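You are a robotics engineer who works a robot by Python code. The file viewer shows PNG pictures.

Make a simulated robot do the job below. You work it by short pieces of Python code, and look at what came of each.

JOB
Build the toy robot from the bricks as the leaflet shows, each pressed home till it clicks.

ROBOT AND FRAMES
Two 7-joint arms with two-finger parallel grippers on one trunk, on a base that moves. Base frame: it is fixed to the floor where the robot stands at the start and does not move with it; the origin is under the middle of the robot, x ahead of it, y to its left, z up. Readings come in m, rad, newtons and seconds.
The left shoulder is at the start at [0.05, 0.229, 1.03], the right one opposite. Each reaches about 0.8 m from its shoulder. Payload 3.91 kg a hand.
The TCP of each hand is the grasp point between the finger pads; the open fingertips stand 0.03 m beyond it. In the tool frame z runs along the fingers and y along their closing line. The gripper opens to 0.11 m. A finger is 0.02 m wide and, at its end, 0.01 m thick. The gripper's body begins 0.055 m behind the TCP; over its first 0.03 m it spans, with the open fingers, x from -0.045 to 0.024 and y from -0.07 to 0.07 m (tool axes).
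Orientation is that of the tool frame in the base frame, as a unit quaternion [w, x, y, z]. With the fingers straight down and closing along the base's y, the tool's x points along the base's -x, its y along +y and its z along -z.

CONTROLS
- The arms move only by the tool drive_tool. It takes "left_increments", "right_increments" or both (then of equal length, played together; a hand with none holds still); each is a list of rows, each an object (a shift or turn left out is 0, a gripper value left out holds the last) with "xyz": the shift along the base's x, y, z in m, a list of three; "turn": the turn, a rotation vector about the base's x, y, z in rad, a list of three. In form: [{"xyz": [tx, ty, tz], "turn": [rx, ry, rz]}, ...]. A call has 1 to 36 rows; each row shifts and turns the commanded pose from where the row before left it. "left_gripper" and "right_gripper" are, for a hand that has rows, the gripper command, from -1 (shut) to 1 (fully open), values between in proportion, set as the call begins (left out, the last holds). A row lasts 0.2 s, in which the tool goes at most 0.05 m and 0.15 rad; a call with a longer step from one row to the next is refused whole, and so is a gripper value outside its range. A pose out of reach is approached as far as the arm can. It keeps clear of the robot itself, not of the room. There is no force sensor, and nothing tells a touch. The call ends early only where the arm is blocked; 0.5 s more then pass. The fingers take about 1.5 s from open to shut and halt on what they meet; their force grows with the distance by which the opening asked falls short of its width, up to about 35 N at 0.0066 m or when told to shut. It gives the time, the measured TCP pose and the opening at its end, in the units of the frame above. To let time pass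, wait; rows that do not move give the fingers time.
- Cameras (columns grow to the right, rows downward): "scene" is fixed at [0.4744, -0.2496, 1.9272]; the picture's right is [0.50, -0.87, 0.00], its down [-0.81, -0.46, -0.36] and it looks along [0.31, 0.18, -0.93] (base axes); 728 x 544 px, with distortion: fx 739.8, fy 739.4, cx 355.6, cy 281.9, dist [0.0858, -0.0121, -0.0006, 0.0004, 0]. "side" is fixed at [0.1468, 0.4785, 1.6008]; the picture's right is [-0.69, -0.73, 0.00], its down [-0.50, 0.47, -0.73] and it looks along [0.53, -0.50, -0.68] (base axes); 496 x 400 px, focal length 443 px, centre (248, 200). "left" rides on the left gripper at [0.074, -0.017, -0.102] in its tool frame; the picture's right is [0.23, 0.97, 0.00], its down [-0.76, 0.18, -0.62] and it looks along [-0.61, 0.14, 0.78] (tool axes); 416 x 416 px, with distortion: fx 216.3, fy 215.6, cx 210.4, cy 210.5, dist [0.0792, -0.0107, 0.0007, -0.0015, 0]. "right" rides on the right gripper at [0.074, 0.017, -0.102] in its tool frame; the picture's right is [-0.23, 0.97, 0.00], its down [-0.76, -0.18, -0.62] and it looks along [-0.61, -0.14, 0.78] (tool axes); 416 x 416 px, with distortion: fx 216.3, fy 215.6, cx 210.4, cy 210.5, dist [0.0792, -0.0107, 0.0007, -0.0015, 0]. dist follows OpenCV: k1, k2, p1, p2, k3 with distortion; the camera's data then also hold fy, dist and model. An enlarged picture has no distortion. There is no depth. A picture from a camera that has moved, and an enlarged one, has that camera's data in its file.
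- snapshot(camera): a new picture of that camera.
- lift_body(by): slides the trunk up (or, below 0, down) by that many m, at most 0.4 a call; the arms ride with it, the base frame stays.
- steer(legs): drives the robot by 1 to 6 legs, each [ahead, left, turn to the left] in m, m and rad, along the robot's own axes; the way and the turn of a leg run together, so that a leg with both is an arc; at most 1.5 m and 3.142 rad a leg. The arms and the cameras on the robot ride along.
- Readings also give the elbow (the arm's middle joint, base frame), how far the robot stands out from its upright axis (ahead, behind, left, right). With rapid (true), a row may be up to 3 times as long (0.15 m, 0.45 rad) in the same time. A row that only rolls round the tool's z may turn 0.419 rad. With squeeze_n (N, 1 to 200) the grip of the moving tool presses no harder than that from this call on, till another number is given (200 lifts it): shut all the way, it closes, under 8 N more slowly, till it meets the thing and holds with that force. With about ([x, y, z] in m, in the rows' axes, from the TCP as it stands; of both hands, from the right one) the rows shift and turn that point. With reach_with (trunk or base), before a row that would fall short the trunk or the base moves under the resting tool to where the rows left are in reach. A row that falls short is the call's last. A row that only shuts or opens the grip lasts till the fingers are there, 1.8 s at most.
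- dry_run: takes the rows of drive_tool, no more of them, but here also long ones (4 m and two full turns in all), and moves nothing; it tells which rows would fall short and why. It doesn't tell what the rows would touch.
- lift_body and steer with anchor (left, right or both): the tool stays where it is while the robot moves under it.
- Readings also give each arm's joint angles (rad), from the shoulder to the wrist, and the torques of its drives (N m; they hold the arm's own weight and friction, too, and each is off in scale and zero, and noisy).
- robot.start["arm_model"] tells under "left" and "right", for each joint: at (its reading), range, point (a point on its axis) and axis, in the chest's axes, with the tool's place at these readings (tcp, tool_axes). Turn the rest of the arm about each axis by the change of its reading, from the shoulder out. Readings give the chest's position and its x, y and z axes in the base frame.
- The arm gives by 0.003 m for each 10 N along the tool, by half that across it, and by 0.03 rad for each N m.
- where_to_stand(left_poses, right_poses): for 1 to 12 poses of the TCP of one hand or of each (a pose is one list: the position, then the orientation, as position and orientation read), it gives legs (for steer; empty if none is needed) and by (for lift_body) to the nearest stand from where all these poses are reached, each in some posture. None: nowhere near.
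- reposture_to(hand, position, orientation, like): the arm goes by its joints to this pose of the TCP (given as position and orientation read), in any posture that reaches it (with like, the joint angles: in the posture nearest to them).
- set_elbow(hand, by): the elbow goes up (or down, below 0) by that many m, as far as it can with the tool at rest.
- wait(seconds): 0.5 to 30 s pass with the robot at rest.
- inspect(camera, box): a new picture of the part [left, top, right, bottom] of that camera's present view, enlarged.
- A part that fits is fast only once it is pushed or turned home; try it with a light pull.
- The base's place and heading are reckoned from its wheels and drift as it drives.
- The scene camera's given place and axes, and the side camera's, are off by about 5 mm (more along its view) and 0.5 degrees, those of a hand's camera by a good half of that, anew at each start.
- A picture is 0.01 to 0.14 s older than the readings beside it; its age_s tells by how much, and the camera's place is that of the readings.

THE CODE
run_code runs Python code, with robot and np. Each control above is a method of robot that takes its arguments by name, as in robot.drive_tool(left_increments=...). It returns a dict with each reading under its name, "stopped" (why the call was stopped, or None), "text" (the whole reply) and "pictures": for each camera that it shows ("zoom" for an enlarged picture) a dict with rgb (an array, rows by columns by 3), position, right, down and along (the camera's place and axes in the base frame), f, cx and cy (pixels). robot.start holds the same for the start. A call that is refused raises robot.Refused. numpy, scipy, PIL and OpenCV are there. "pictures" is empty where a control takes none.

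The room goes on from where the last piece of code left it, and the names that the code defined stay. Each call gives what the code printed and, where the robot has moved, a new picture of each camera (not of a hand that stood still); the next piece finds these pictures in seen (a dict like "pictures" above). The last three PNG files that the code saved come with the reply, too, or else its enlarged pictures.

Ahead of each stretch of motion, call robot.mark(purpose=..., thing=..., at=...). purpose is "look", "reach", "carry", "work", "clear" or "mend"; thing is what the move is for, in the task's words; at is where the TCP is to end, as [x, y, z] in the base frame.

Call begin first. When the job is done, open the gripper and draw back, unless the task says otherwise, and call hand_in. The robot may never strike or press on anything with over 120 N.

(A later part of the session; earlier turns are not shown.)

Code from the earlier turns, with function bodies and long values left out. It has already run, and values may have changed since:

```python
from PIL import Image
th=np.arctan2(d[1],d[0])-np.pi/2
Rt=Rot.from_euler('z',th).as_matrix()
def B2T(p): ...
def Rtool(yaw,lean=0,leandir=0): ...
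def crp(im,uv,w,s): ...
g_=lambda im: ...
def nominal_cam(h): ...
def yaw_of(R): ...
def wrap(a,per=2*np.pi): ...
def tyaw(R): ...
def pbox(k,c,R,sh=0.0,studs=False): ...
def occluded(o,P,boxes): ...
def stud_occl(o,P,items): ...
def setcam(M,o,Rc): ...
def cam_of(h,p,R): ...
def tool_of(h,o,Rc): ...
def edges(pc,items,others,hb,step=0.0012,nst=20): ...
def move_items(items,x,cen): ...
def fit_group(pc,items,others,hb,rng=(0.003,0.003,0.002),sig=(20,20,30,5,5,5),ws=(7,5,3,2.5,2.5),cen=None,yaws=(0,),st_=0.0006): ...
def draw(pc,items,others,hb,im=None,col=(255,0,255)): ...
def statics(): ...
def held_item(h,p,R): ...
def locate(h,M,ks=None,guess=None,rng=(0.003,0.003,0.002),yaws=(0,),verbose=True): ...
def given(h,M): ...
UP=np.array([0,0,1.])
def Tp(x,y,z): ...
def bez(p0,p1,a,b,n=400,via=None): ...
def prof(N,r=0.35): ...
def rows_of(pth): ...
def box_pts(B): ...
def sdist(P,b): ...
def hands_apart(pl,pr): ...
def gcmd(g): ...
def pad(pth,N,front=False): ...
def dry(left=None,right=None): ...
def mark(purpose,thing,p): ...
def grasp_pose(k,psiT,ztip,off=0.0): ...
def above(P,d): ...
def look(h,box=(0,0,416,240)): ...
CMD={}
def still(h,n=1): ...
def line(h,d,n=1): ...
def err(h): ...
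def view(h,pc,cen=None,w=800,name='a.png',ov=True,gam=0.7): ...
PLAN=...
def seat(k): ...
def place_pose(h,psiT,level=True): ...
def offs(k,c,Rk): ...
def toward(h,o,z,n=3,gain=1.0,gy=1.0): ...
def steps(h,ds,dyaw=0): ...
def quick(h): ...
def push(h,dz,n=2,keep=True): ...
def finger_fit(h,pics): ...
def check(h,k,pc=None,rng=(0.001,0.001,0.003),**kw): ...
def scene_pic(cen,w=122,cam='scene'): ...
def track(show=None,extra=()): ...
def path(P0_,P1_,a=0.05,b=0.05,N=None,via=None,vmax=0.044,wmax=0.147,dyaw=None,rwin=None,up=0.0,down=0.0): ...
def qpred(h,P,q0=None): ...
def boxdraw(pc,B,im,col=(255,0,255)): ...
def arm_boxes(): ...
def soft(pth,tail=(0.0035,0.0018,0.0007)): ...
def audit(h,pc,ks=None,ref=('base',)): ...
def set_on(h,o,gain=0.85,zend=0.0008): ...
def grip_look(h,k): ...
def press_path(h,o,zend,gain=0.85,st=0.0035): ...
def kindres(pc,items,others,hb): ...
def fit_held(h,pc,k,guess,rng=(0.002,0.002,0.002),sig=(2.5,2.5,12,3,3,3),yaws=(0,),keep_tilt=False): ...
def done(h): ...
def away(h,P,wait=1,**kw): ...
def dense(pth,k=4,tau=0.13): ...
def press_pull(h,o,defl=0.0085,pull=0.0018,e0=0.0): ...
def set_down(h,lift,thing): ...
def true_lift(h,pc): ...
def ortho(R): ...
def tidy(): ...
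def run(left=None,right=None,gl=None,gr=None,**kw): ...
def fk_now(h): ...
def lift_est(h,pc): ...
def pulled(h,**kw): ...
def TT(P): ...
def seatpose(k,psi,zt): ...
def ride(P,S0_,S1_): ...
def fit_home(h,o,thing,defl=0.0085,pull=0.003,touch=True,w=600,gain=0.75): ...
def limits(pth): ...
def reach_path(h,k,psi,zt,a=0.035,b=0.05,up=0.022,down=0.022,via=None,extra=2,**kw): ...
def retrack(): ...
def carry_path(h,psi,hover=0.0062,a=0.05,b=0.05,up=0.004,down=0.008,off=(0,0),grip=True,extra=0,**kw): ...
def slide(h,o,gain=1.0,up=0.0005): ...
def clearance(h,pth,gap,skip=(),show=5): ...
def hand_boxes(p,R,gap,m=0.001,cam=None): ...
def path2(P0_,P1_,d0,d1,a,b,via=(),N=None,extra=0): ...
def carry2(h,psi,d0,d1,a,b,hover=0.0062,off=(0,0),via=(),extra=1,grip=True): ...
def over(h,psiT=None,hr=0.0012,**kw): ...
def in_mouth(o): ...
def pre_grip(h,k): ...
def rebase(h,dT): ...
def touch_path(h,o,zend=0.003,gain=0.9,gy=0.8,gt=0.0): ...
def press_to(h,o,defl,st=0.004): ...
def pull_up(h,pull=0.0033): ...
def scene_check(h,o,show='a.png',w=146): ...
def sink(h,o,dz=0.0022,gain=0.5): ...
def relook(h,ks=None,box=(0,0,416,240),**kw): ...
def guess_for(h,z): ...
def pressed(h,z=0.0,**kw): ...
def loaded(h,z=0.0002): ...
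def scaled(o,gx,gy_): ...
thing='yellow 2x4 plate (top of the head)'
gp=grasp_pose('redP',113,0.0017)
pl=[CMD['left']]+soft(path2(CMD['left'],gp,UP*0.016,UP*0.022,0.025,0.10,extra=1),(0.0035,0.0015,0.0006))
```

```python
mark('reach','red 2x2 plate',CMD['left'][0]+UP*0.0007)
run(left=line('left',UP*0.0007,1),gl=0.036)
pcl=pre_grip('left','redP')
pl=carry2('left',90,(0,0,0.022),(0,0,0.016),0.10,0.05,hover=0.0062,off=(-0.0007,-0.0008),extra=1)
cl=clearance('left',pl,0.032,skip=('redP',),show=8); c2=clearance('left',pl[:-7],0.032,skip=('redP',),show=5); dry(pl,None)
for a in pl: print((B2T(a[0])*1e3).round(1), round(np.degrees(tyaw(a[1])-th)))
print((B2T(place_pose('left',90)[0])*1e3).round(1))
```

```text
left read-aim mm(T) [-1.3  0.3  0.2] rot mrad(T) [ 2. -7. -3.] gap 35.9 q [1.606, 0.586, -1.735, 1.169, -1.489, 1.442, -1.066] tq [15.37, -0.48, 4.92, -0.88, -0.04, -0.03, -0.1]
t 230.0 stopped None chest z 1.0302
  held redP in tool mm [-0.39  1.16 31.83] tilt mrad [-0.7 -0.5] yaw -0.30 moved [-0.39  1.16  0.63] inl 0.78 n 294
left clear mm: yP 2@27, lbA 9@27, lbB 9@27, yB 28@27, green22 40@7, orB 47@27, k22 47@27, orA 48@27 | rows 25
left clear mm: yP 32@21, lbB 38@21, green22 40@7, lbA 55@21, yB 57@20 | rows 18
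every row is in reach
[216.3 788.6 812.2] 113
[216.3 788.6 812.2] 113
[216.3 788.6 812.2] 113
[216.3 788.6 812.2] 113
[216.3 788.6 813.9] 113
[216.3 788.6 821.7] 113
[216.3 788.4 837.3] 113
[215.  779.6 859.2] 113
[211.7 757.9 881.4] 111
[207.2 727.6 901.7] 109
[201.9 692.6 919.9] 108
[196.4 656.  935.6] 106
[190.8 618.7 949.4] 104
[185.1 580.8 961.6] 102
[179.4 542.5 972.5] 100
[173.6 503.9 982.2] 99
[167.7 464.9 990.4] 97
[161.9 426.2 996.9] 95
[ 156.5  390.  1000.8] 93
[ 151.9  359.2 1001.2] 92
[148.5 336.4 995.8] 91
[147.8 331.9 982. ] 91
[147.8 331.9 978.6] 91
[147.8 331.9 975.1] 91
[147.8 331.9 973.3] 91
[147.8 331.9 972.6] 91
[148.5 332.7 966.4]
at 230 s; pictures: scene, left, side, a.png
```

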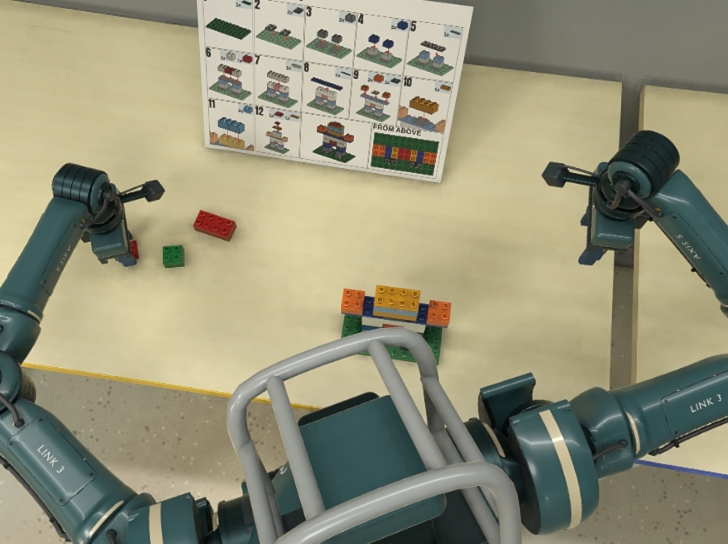

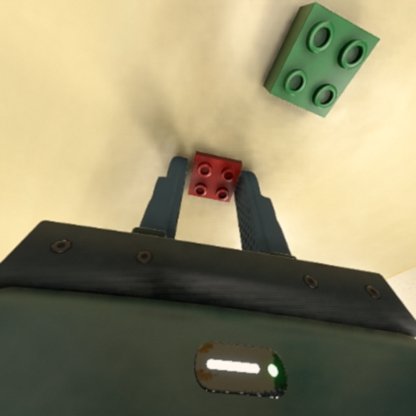

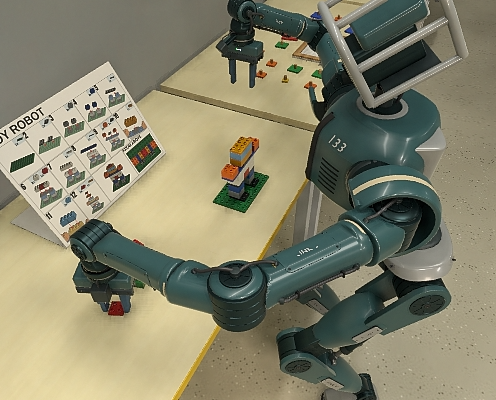

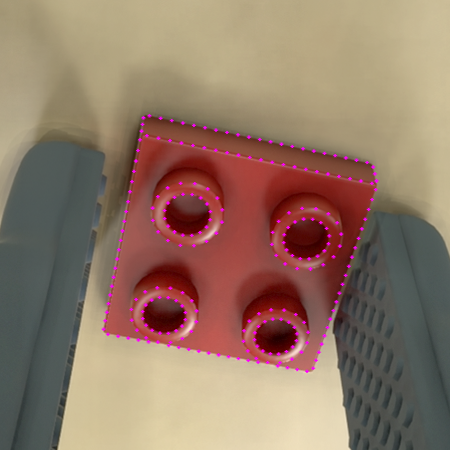

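```python
thing='red 2x2 plate (hat of the toy)'
pl=pl[1:]
mark('carry',thing,pl[-1][0])
run(left=pl,gl=0)
pcl,o=over('left',hr=0.002)
view('left',pcl,w=800)
```

```text
left read-aim mm(T) [ 0.1  0.8 -0.5] rot mrad(T) [ 0. -7. -4.] gap 30.7 q [1.976, -0.15, -1.52, 1.522, -1.176, 1.574, -0.346] tq [10.88, 2.66, 5.1, -2.72, -0.04, 0.06, -0.02]
t 235.5 stopped None chest z 1.0306
left located: T [0.1486 0.3324 0.9722] yawT 90.82 tilt(T,mrad) [ 7.7854 -1.2271] vs guess mm [ 0.8339  0.5142 -0.442 ] inl 0.71 res 0.35 n 2688 sd [0.36 0.38 0.5  0.02 0.03 0.1 ]
  vision-reading mm(T) [ 0.7 -0.2  0.1] vision-given [ 1.9 -0.4 -0.6] rot [ 1.6  0.9 -1.5]
   left actual-cmd mm(T) [ 0.83  0.51 -0.44] rot mrad(T) [-1.2 -7.8 -0.5]
  held redP in tool mm [-0.15 -0.11 31.65] tilt mrad [ 0. -0.] yaw 0.10 moved [ 0.23 -0.11 -0.18] inl 0.81 n 250
  >> redP off seat mm [ 0.48 -0.56  5.94] yaw -0.13 tilt mrad [-7.8  1.3]
at 236 s; pictures: scene, left, side, a.png
```

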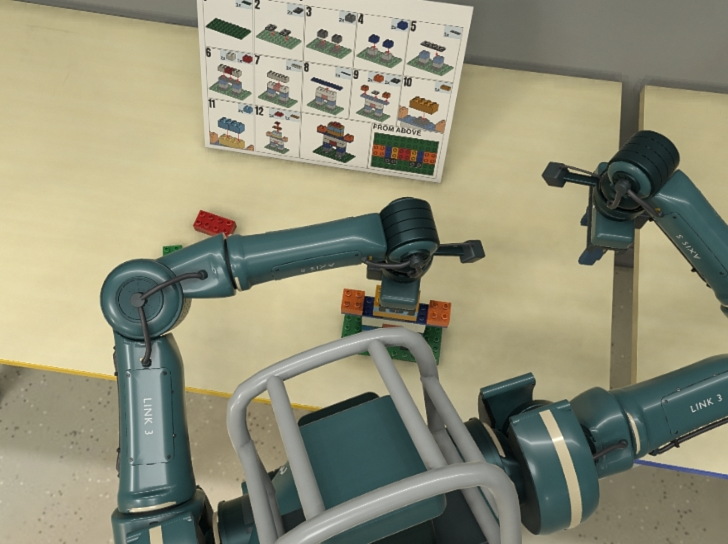

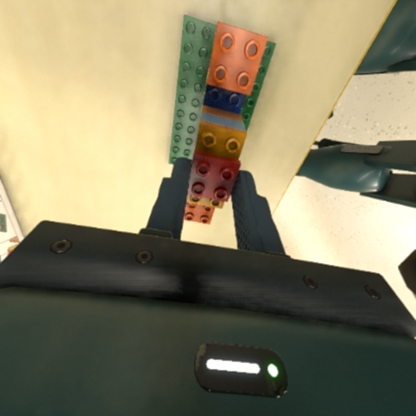

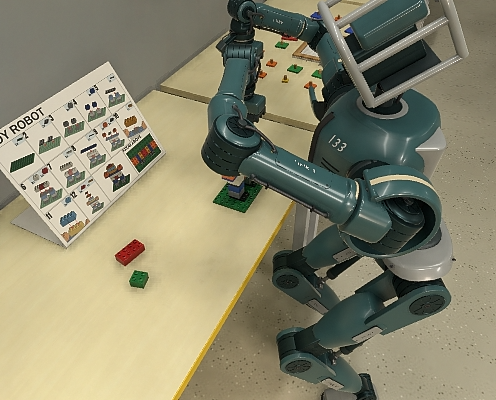

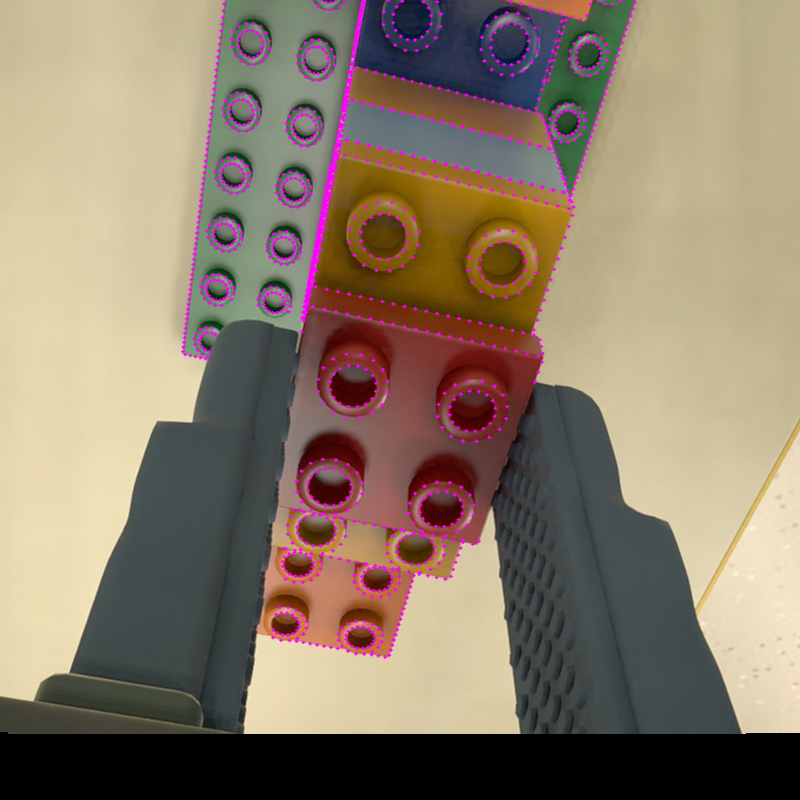

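```python
mark('work',thing,place_pose('left',90)[0])
run(left=touch_path('left',scaled(o,0.75,0.6),zend=0.0038,gain=1.0,gy=0.7))
pcl,o=pressed('left',0.0039)
print(o,in_mouth(o))
view('left',pcl,w=700)
```

```text
left read-aim mm(T) [ 0.9  0.1 -1.7] rot mrad(T) [ 2. -6. -7.] gap 30.7 q [1.974, -0.15, -1.524, 1.524, -1.178, 1.573, -0.346] tq [9.85, 2.69, 4.88, -2.59, -0.05, 0.01, 0.0]
t 236.3 stopped None chest z 1.0307
left located: T [0.1489 0.3325 0.9704] yawT 90.82 tilt(T,mrad) [ 7.473  -1.1271] vs guess mm [ 0.6558 -0.2486  0.245 ] inl 0.71 res 0.34 n 2656 sd [0.36 0.37 0.49 0.02 0.03 0.1 ]
  vision-reading mm(T) [0.6 0.1 1.6] vision-given [ 2.3  0.5 -0.4] rot [ 1.7 -0.2 -1.4]
   left actual-cmd mm(T) [ 1.49  0.27 -0.1 ] rot mrad(T) [-1.1 -7.5 -2.2]
  held redP in tool mm [-0.16 -0.1  31.68] tilt mrad [ 0. -0.] yaw 0.08 moved [-0.01  0.    0.03] inl 0.81 n 250
  >> redP off seat mm [ 0.76 -0.47  4.12] yaw -0.11 tilt mrad [-7.4  1.2]
(array([ 0.0009, -0.0002,  0.0041]), np.float64(-0.001980319133915831)) False
at 236 s; pictures: scene, side, a.png
```

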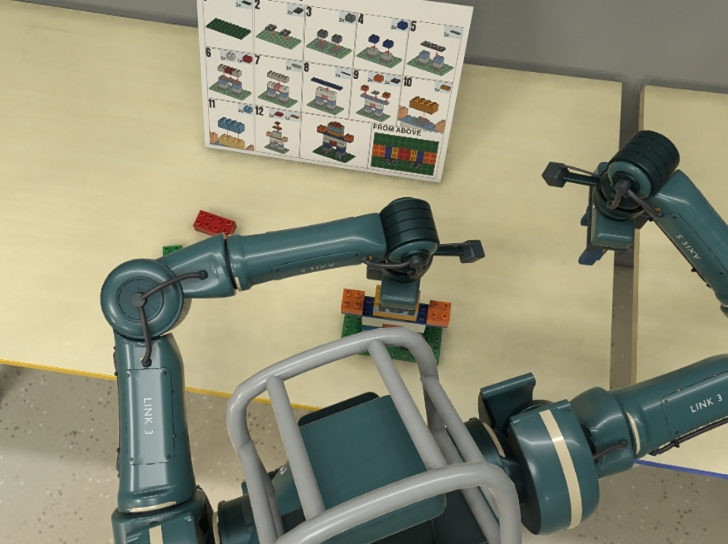

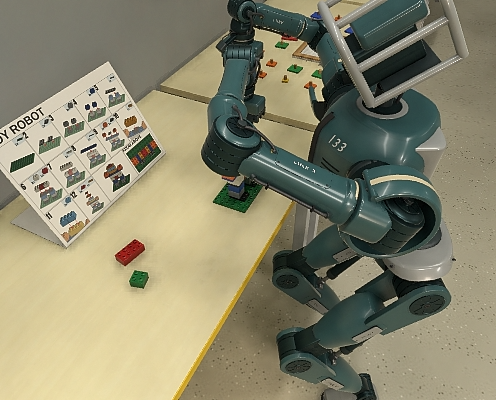

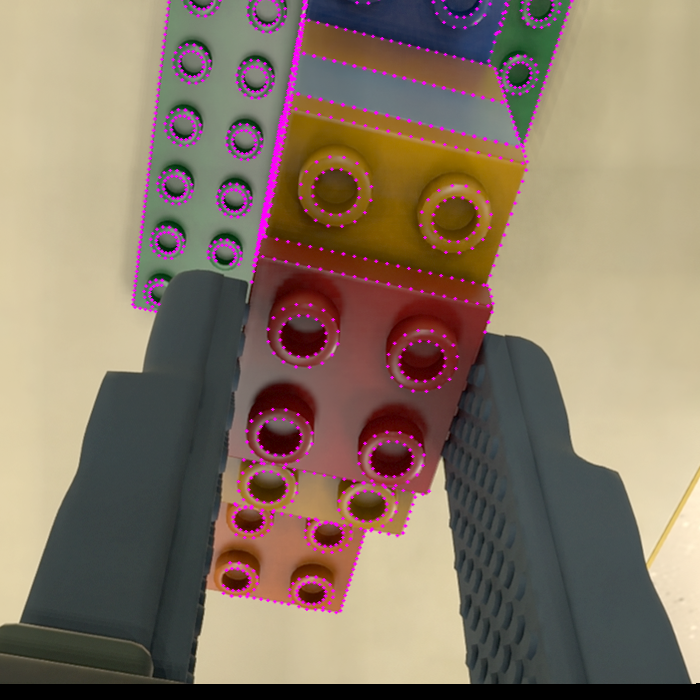

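```python
d=Rt@np.array([-0.00062,0.00042,0.0003])
run(left=steps('left',[tuple(d),(0,0,-0.0004)],dyaw=0.001))
pcl,o=pressed('left',0.0039)
print(o,in_mouth(o))
view('left',pcl,w=700)
```

```text
left read-aim mm(T) [-1.2 -0.4 -0.3] rot mrad(T) [ 0. -7. -8.] gap 30.7 q [1.976, -0.147, -1.522, 1.531, -1.176, 1.573, -0.342] tq [11.5, 2.73, 5.34, -2.18, -0.02, -0.01, -0.02]
t 236.8 stopped None chest z 1.0306
left located: T [0.1476 0.3333 0.9712] yawT 90.76 tilt(T,mrad) [ 8.1867 -1.0679] vs guess mm [-0.6996  0.3357  1.0227] inl 0.75 res 0.37 n 2691 sd [0.36 0.36 0.5  0.02 0.03 0.1 ]
  vision-reading mm(T) [2.  1.  1.1] vision-given [ 1.6 -0.6 -0.7] rot [ 1.8  0.5 -1. ]
   left actual-cmd mm(T) [0.79 0.6  0.81] rot mrad(T) [-1.1 -8.2 -4.3]
  held redP in tool mm [-0.11 -0.14 31.56] tilt mrad [0.  0.1] yaw 0.04 moved [ 0.06 -0.04 -0.11] inl 0.79 n 250
  >> redP off seat mm [-0.49  0.25  5.04] yaw -0.14 tilt mrad [-8.2  1.2]
(array([-0.0005,  0.0001,  0.005 ]), np.float64(-0.002366509371034886)) False
at 237 s; pictures: scene, side, a.png
```

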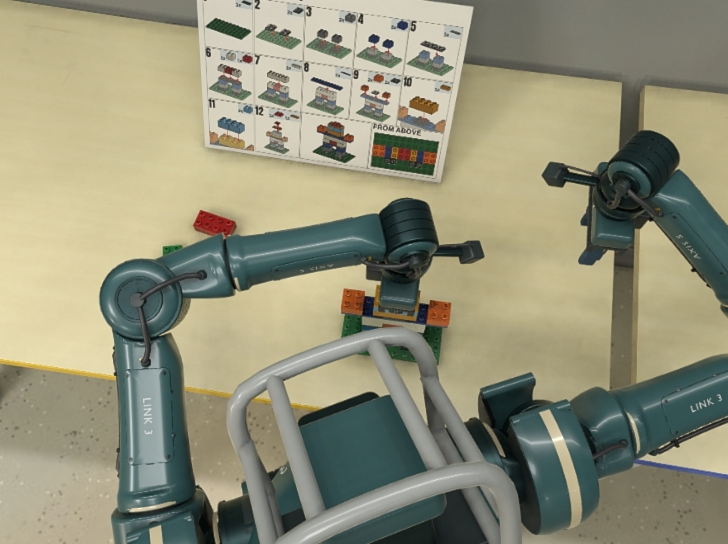

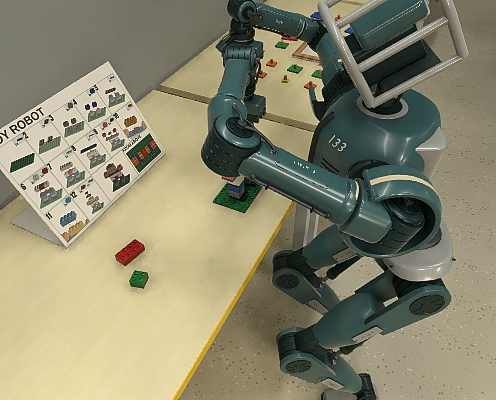

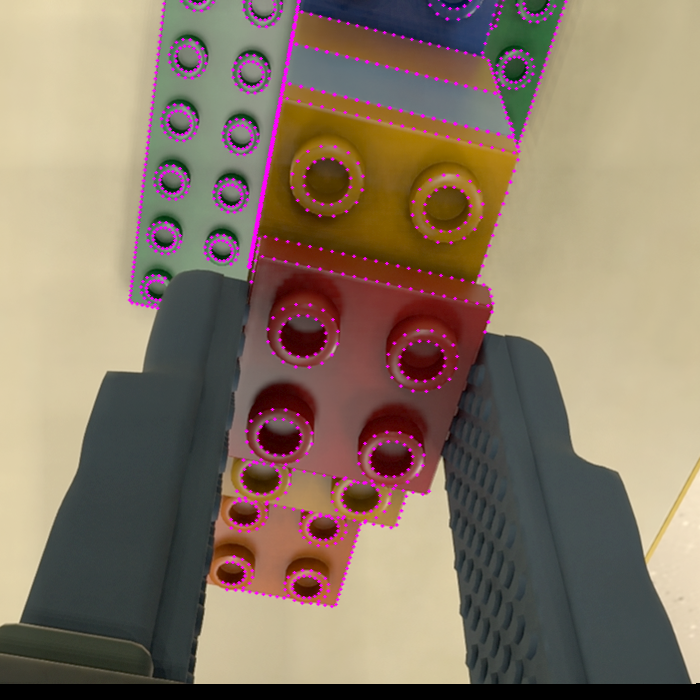

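```python
d=Rt@np.array([0.0002,-0.00012,-0.0007])
run(left=steps('left',[tuple(d),(0,0,-0.0009)],dyaw=0.001))
pcl,o=pressed('left',0.0039)
print(o,in_mouth(o))
view('left',pcl,w=700)
```

```text
left read-aim mm(T) [-1.9  0.4  0.2] rot mrad(T) [ 0. -7. -7.] gap 30.7 q [1.974, -0.145, -1.522, 1.532, -1.178, 1.571, -0.34] tq [9.39, 2.8, 4.57, -1.7, -0.11, -0.13, -0.04]
t 237.4 stopped None chest z 1.0307
left located: T [0.1474 0.3333 0.9704] yawT 90.82 tilt(T,mrad) [ 9.09   -1.4774] vs guess mm [-0.421   0.1283  0.3484] inl 0.76 res 0.30 n 2692 sd [0.36 0.35 0.48 0.02 0.03 0.1 ]
  vision-reading mm(T) [2.3 0.3 1.4] vision-given [ 1.2 -0.1 -0.5] rot [ 2.4  1.1 -2. ]
   left actual-cmd mm(T) [0.37 0.73 1.62] rot mrad(T) [-1.5 -9.1 -4.2]
  held redP in tool mm [-0.14 -0.13 31.63] tilt mrad [0. 0.] yaw 0.03 moved [-0.03  0.01  0.06] inl 0.81 n 250
  >> redP off seat mm [-0.7   0.28  4.19] yaw -0.06 tilt mrad [-9.1  1.6]
(array([-0.0007,  0.    ,  0.0042]), np.float64(-0.001078310969855445)) False
at 237 s; pictures: scene, side, a.png
```

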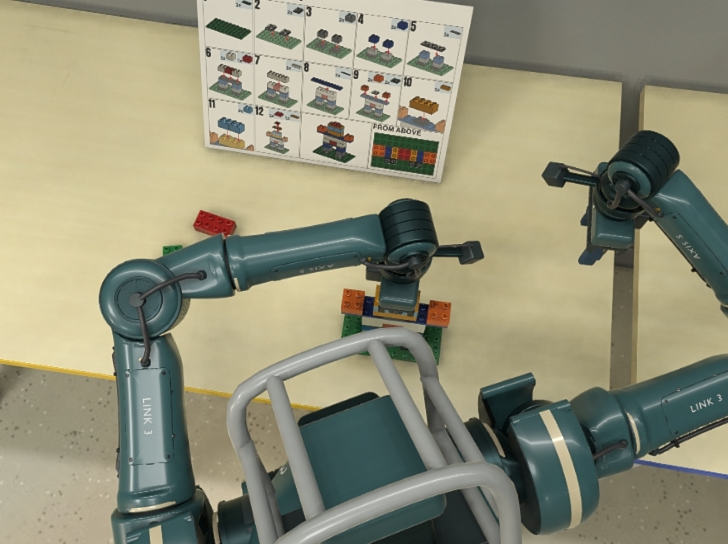

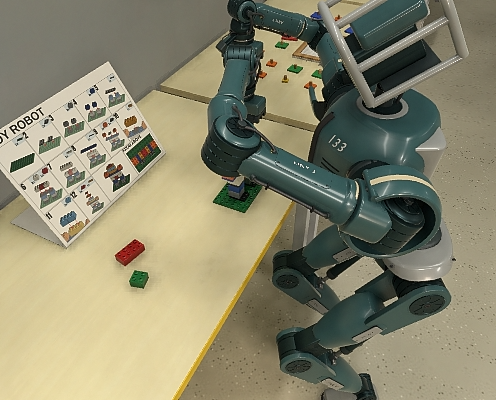

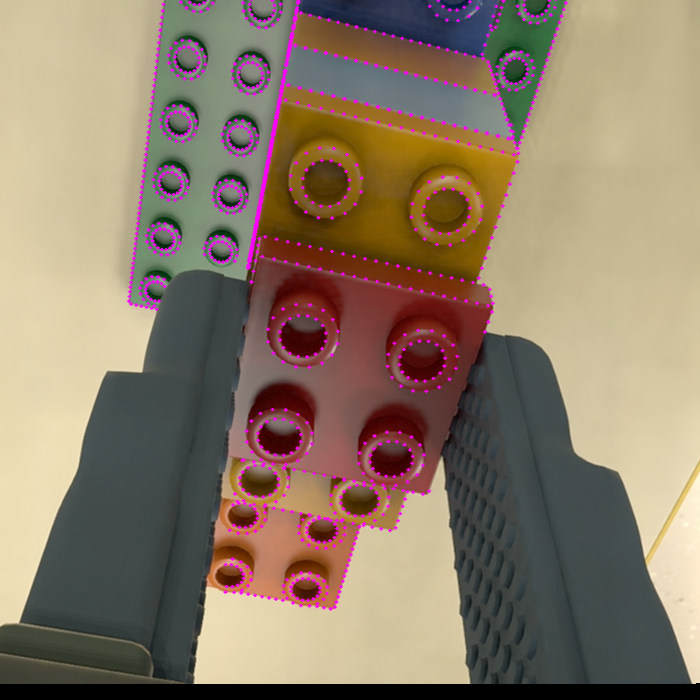

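```python
d=Rt@np.array([0.00068,-0.00025,0.0003])
run(left=steps('left',[tuple(d/2),tuple(d/2)]))
pcl,o=pressed('left',0.0039)
print(o,in_mouth(o))
view('left',pcl,w=700)
```

```text
left read-aim mm(T) [-2.6  0.7 -0.1] rot mrad(T) [-1. -8. -7.] gap 30.7 q [1.974, -0.145, -1.522, 1.532, -1.18, 1.569, -0.34] tq [10.17, 2.65, 4.28, -2.14, 0.0, -0.02, -0.01]
t 237.9 stopped None chest z 1.0307
left located: T [0.1473 0.3333 0.9704] yawT 90.86 tilt(T,mrad) [ 9.862  -2.1742] vs guess mm [-0.7211  0.276   0.2475] inl 0.77 res 0.31 n 2695 sd [0.35 0.34 0.48 0.02 0.03 0.09]
  vision-reading mm(T) [2.2 0.3 1.4] vision-given [ 1.2 -0.  -0.6] rot [ 2.6  1.3 -2.5]
   left actual-cmd mm(T) [-0.35  1.01  1.29] rot mrad(T) [-2.2 -9.9 -3.5]
  held redP in tool mm [-0.14 -0.13 31.64] tilt mrad [-0. -0.] yaw 0.03 moved [-0.01  0.    0.01] inl 0.79 n 250
  >> redP off seat mm [-0.71  0.29  4.14] yaw -0.02 tilt mrad [-9.8  2.3]
(array([-0.0008,  0.    ,  0.0041]), np.float64(-0.0003685304124424471)) False
at 238 s; pictures: scene, side, a.png
```

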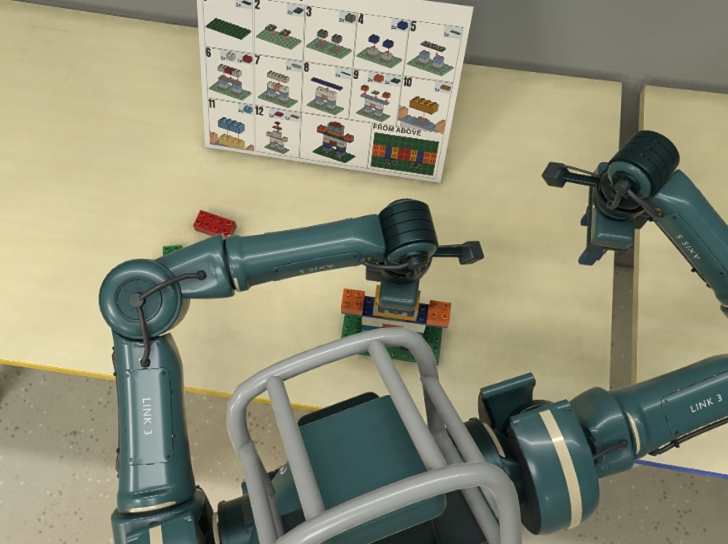

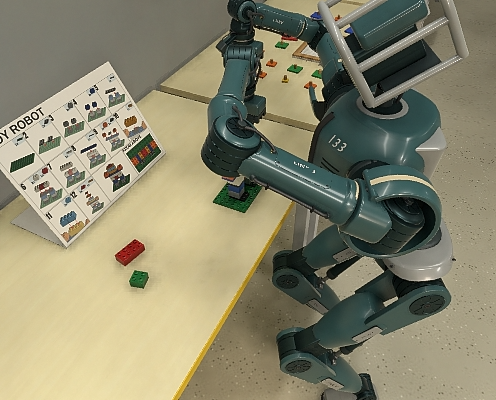

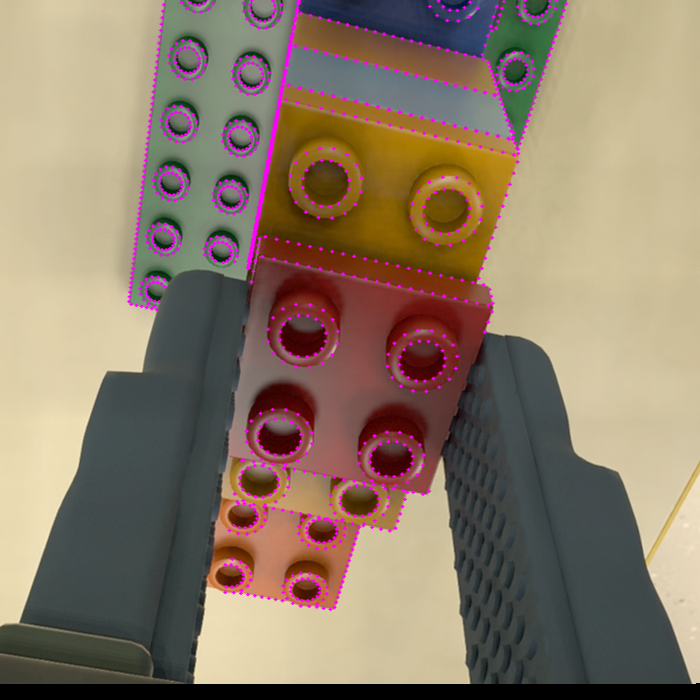

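```python
run(left=steps('left',[(0,0,0.00035),(0,0,0.00035)]))
pcl,o=pressed('left',0.0039)
print(o,in_mouth(o))
view('left',pcl,w=700)
```

```text
left read-aim mm(T) [-0.2  0.5 -0.5] rot mrad(T) [-1. -6. -7.] gap 30.7 q [1.972, -0.147, -1.524, 1.529, -1.178, 1.571, -0.344] tq [11.49, 2.32, 4.98, -2.01, -0.08, -0.01, 0.01]
t 238.5 stopped None chest z 1.0306
left located: T [0.1483 0.3329 0.9697] yawT 90.93 tilt(T,mrad) [ 6.9943 -1.3498] vs guess mm [ 1.0018 -0.377  -0.4101] inl 0.71 res 0.36 n 2683 sd [0.36 0.37 0.5  0.02 0.03 0.09]
  vision-reading mm(T) [0.8 0.1 0.4] vision-given [ 2.  -1.  -0.5] rot [ 2.5 -0.2 -5.7]
   left actual-cmd mm(T) [ 0.65  0.63 -0.06] rot mrad(T) [-1.3 -7.  -2.2]
  held redP in tool mm [-0.17 -0.1  31.68] tilt mrad [0.1 0. ] yaw 0.07 moved [-0.02  0.02  0.03] inl 0.80 n 250
  >> redP off seat mm [ 0.17 -0.05  3.46] yaw 0.01 tilt mrad [-7.   1.4]
(array([0.0002, 0.    , 0.0035]), np.float64(0.00020457628020587038)) True
at 239 s; pictures: scene, side, a.png
```

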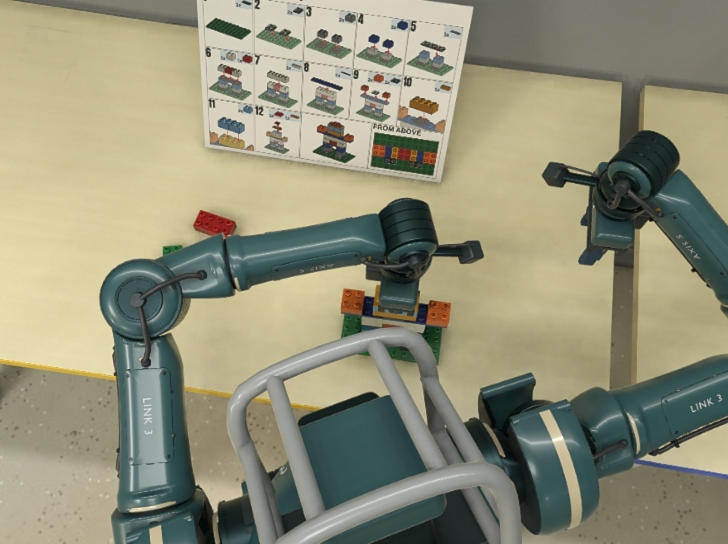

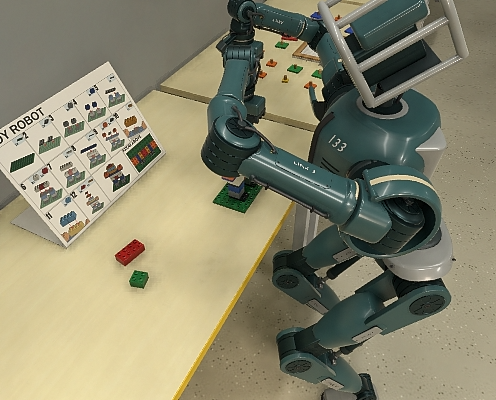

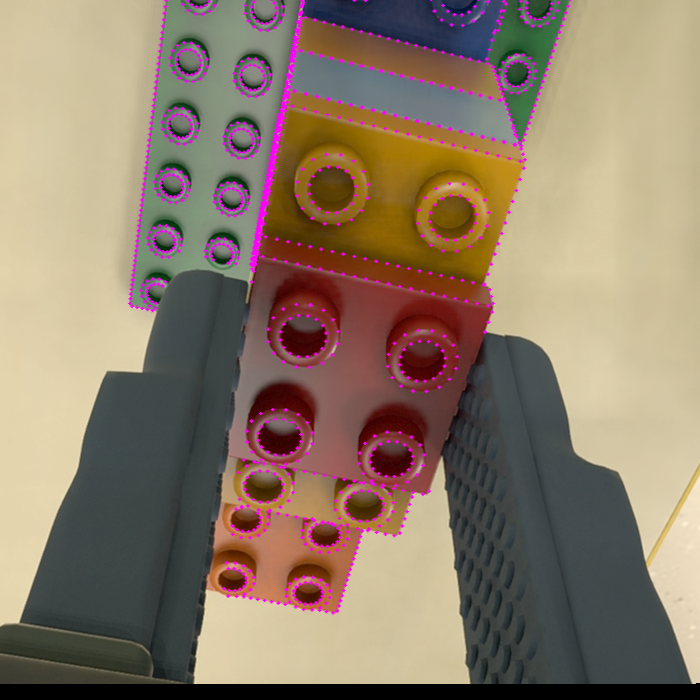

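```python
press_to('left',o,0.008,st=0.0039)
pcl,o=loaded('left')
view('left',pcl,w=700)
```

```text
left read-aim mm(T) [-1.5  0.7  5.9] rot mrad(T) [ -0. -10.  -7.] gap 30.7 q [1.965, -0.145, -1.529, 1.536, -1.187, 1.562, -0.339] tq [6.39, -0.07, 0.46, -0.8, -0.19, -0.1, -0.08]
t 239.4 stopped None chest z 1.0312
left located: T [0.1482 0.333  0.9663] yawT 90.99 tilt(T,mrad) [10.3403 -3.1025] vs guess mm [-0.1101  0.0621 -0.1834] inl 0.70 res 0.34 n 2653 sd [0.36 0.36 0.51 0.02 0.03 0.09]
  vision-reading mm(T) [ 2.  -0.   2.1] vision-given [ 2.  -1.1 -1.1] rot [ 2.8 -0.6 -5.3]
   left actual-cmd mm(T) [0.54 0.69 8.02] rot mrad(T) [ -3.1 -10.3  -1.3]
  held redP in tool mm [-0.17 -0.1  31.69] tilt mrad [ 0. -0.] yaw 0.10 moved [-0.01 -0.    0.02] inl 0.83 n 250
  >> redP off seat mm [ 0.16 -0.04  0.  ] yaw 0.04 tilt mrad [-10.3   3.2]
at 239 s; pictures: scene, left, side, a.png
```

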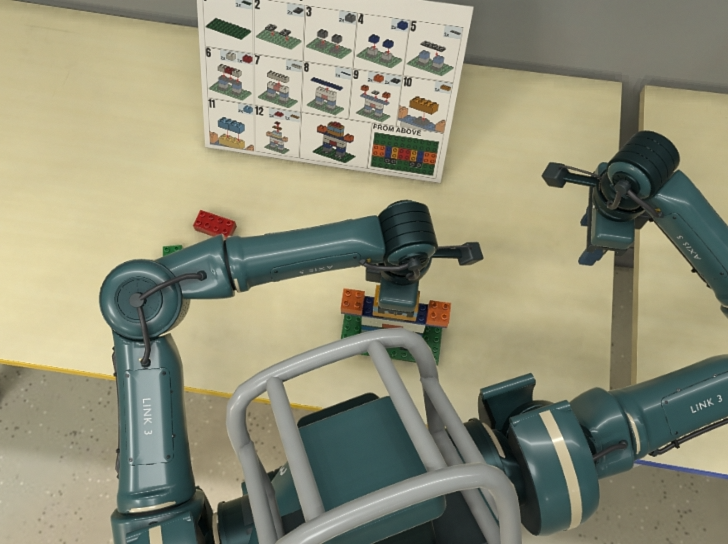

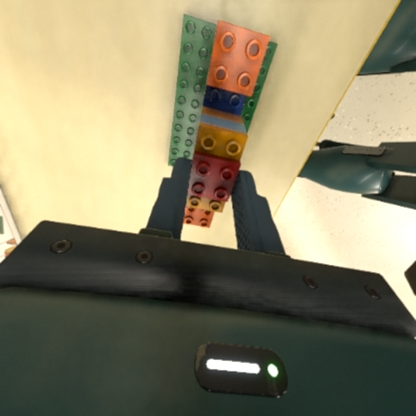

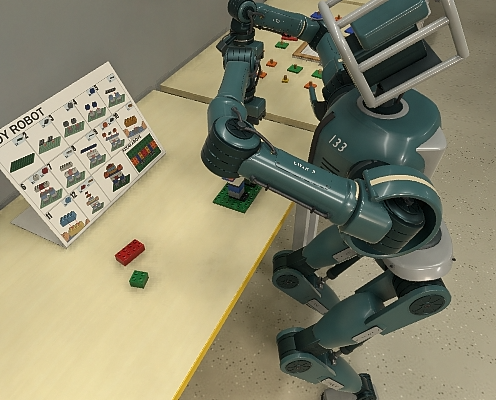

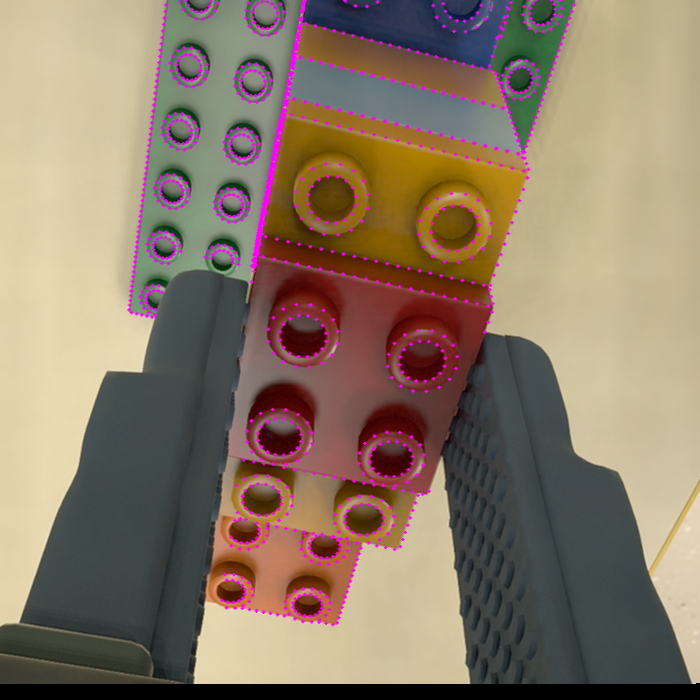

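```python
pcl,o,lift=pull_up('left',0.0031)
print(o,lift)
view('left',pcl,w=700)
```

```text
left read-aim mm(T) [-1.2  1.8 -0.1] rot mrad(T) [-1. -6. -9.] gap 30.7 q [1.97, -0.148, -1.524, 1.525, -1.18, 1.573, -0.346] tq [11.45, 2.5, 5.66, -2.57, -0.1, 0.04, -0.01]
t 240.2 stopped None chest z 1.031
left located: T [0.1482 0.333  0.9663] yawT 90.97 tilt(T,mrad) [ 8.3448 -2.6073] vs guess mm [ 0.0407 -0.0275 -0.1526] inl 0.71 res 0.35 n 2659 sd [0.36 0.36 0.51 0.02 0.03 0.09]
  vision-reading mm(T) [ 1.8 -1.1 -3. ] vision-given [ 0.7 -0.4 -3.9] rot [ 3.1  2.4 -5.9]
   left actual-cmd mm(T) [ 0.58  0.66 -3.05] rot mrad(T) [-2.6 -8.3 -1.6]
  held redP in tool mm [-0.15 -0.11 31.64] tilt mrad [0. 0.] yaw 0.10 moved [ 0.03 -0.01 -0.05] inl 0.82 n 250
  >> redP off seat mm [ 0.15 -0.07  0.1 ] yaw 0.02 tilt mrad [-8.3  2.7]
  commanded lift 3.1
  lifted by reading/camera/joints mm 4.2 4.1 3.3
(array([ 0.0002, -0.    ,  0.0001]), np.float64(0.00027815083583559996)) 0.0038631491197606374
at 240 s; pictures: scene, left, side, a.png
```

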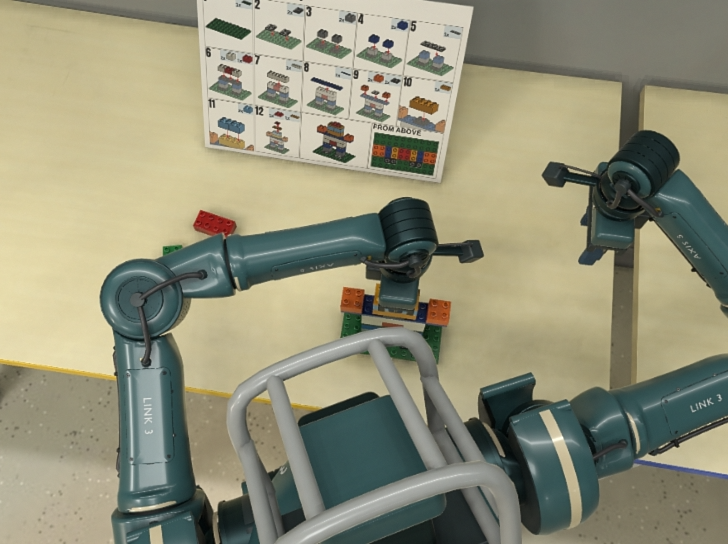

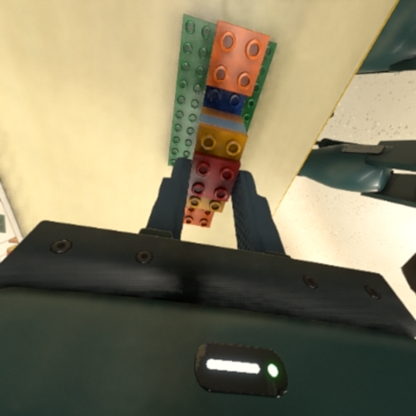

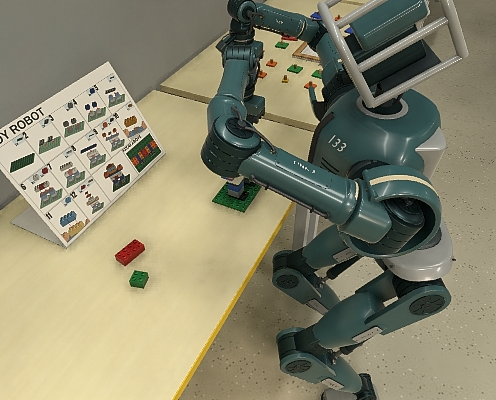

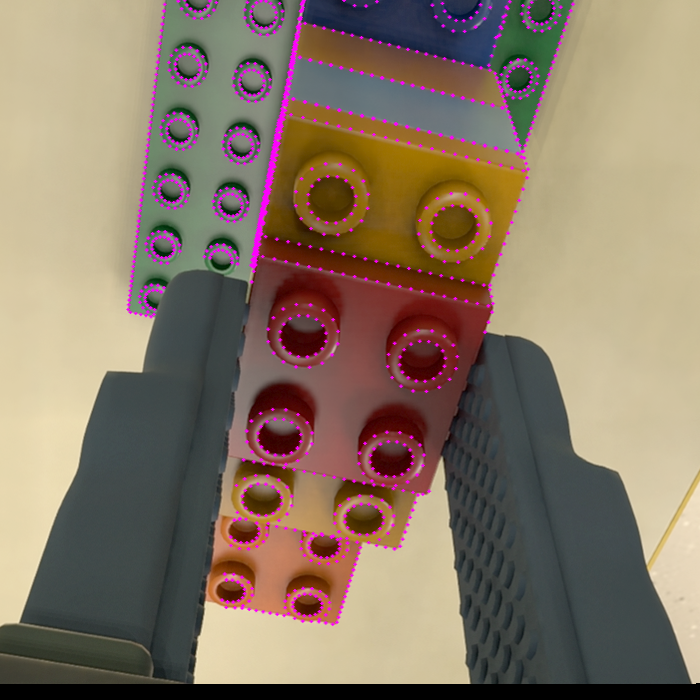

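```python
set_down('left',0.0036,thing); done('left'); track()
rest=(Tp(0.19,0.68,0.99),Rtool(np.radians(91)+th))
pl=[CMD['left']]+path2(CMD['left'],rest,UP*0.02,Rt@np.array([-0.003,-0.02,0.001]),0.025,0.08,extra=1)
limits(pl); cl=clearance('left',pl,0.05,show=6); c2=clearance('left',pl[5:],0.11,show=6); dry(pl,None)
for a in pl: print((B2T(a[0])*1e3).round(0), round(np.degrees(tyaw(a[1])-th)))
```

```text
left read-aim mm(T) [0.4 1.2 0.6] rot mrad(T) [ 0. -7. -7.] gap 30.7 q [1.965, -0.147, -1.529, 1.534, -1.185, 1.566, -0.34] tq [10.24, 2.77, 5.03, -2.89, -0.2, -0.23, -0.14]
t 240.7 stopped None chest z 1.0312
model moved mm(T) [0.01 0.43] deg -0.43 inl 0.72 n 676 sd [1.43 0.08 0.08]
left clear mm: yP 8@0, redP 8@0, lbB 9@0, lbA 9@0, yB 24@0, k22 43@0 | rows 15
left clear mm: yP 46@0, redP 47@0, lbB 50@0, lbA 63@0, yB 65@0, orA 69@2 | rows 10
every row is in reach
[148. 332. 966.] 91
[148. 332. 966.] 91
[148. 332. 968.] 91
[148. 332. 981.] 91
[149. 348. 994.] 91
[153. 380. 998.] 91
[157. 418. 999.] 91
[162. 456. 999.] 91
[166. 495. 998.] 91
[171. 533. 997.] 91
[175. 572. 996.] 91
[180. 609. 994.] 91
[184. 642. 992.] 91
[188. 665. 991.] 91
[190. 677. 990.] 91
[190. 680. 990.] 91
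at 241 s; pictures: scene, left, side, 2978_zoom.png
```

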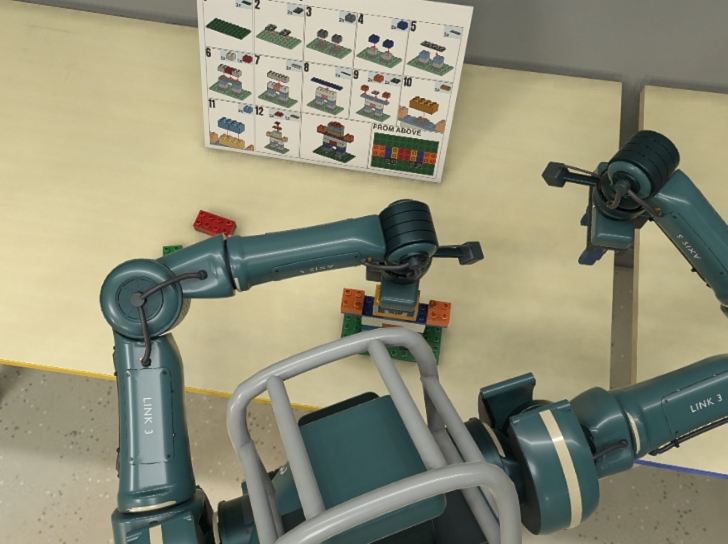

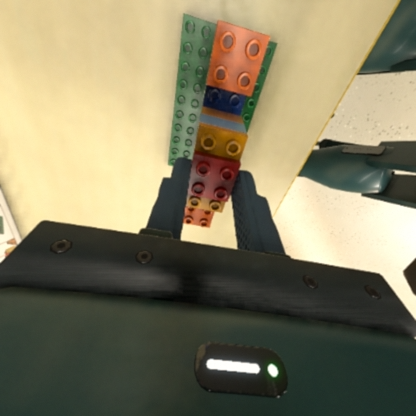

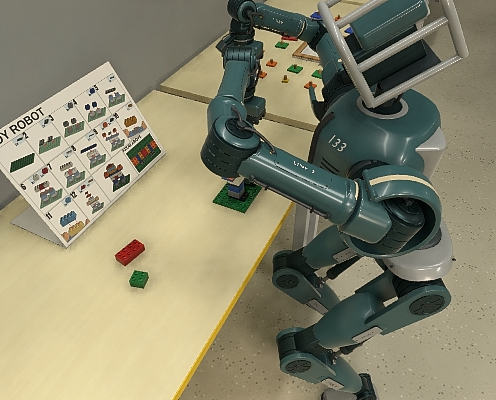

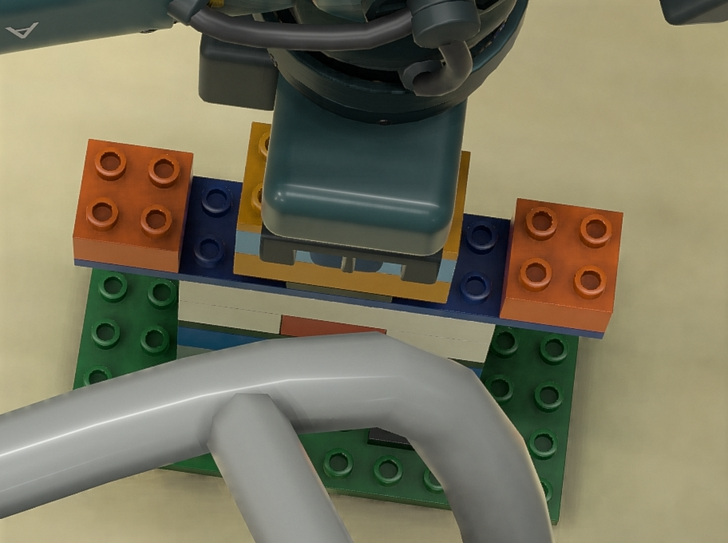

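```python
mark('clear','finished toy robot',rest[0])
run(left=pl,gl=0.09)
track('t.png')
a=robot.inspect(camera='side',box=[195,118,290,220])['pictures']['zoom']['rgb']
b=robot.inspect(camera='scene',box=[330,272,462,371])['pictures']['zoom']['rgb']
Image.fromarray(a).save('f1.png');Image.fromarray(b).save('f2.png')
```

```text
left read-aim mm(T) [-1.4  2.7 -0.2] rot mrad(T) [-2. -4. -3.] gap 89.7 q [1.881, 0.553, -1.564, 1.431, -1.33, 1.768, -1.126] tq [14.36, -0.84, 4.79, -1.13, -0.11, 0.0, -0.09]
t 245.0 stopped None chest z 1.0308
model moved mm(T) [0.22 0.02] deg 0.28 inl 0.74 n 1658 sd [1.3  0.05 0.05]
at 245 s; pictures: scene, left, side, t.png, f1.png, f2.png
```

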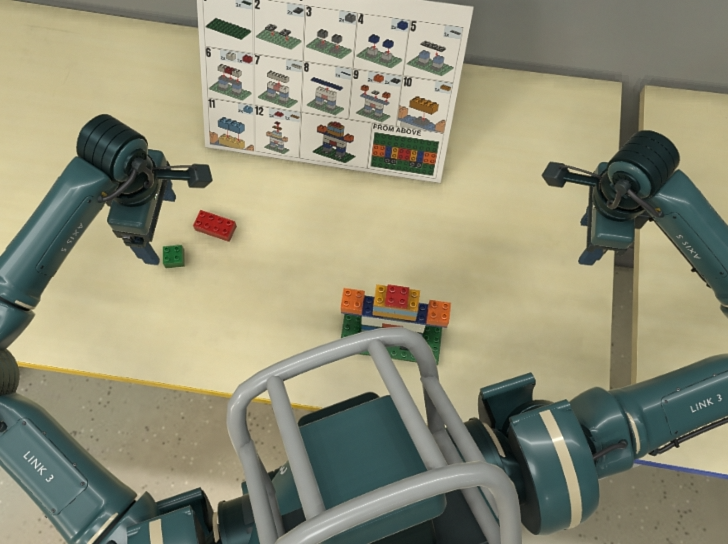

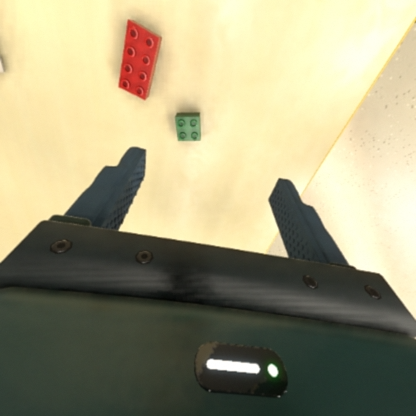

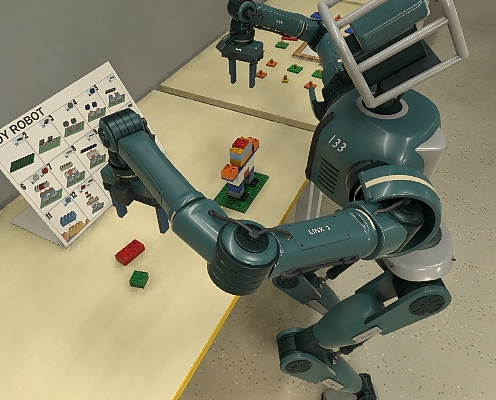

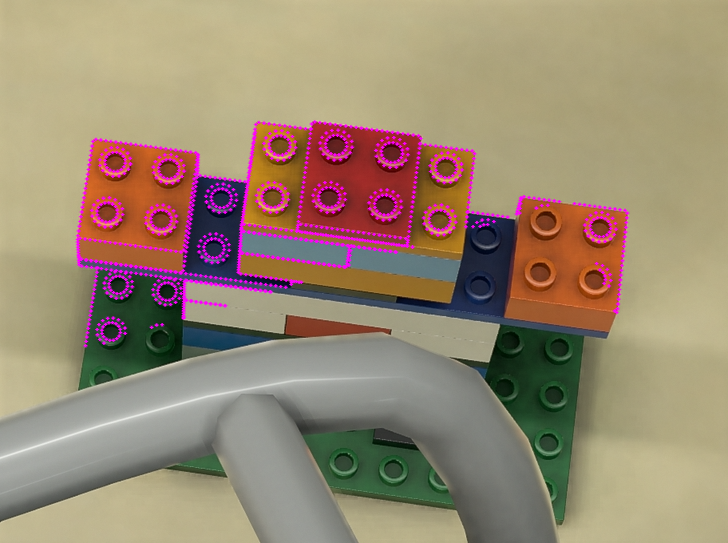

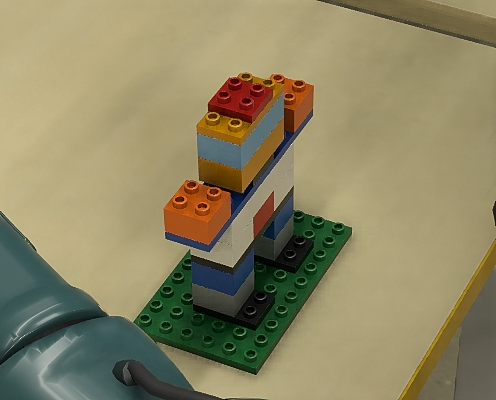

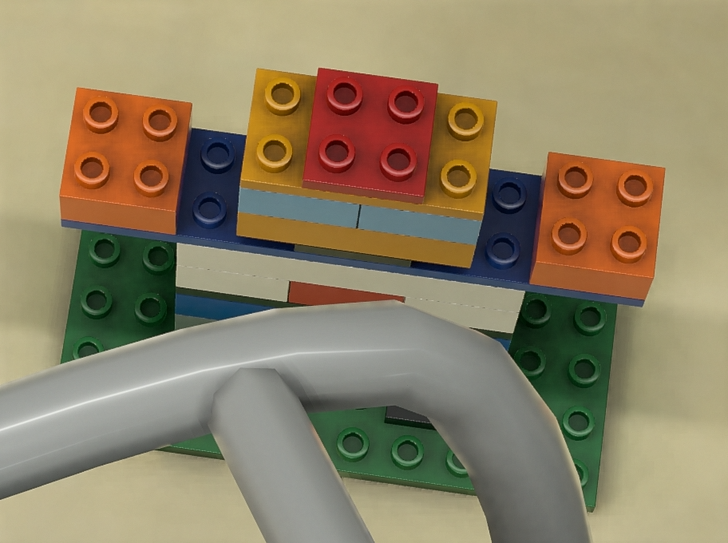

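```python
a=robot.inspect(camera='scene',box=[295,100,450,190])['pictures']['zoom']['rgb']
b=robot.inspect(camera='side',box=[205,130,277,192])['pictures']['zoom']['rgb']
c=robot.inspect(camera='side',box=[205,160,277,218])['pictures']['zoom']['rgb']
Image.fromarray(a).save('g1.png');Image.fromarray(b).resize((b.shape[1]*2,b.shape[0]*2),Image.LANCZOS).save('g2.png');Image.fromarray(c).resize((c.shape[1]*2,c.shape[0]*2),Image.LANCZOS).save('g3.png')
print(len(BUILT),set(PLAN)-set(BUILT))
```

```text
21 set()
at 245 s; pictures: g1.png, g2.png, g3.png
```

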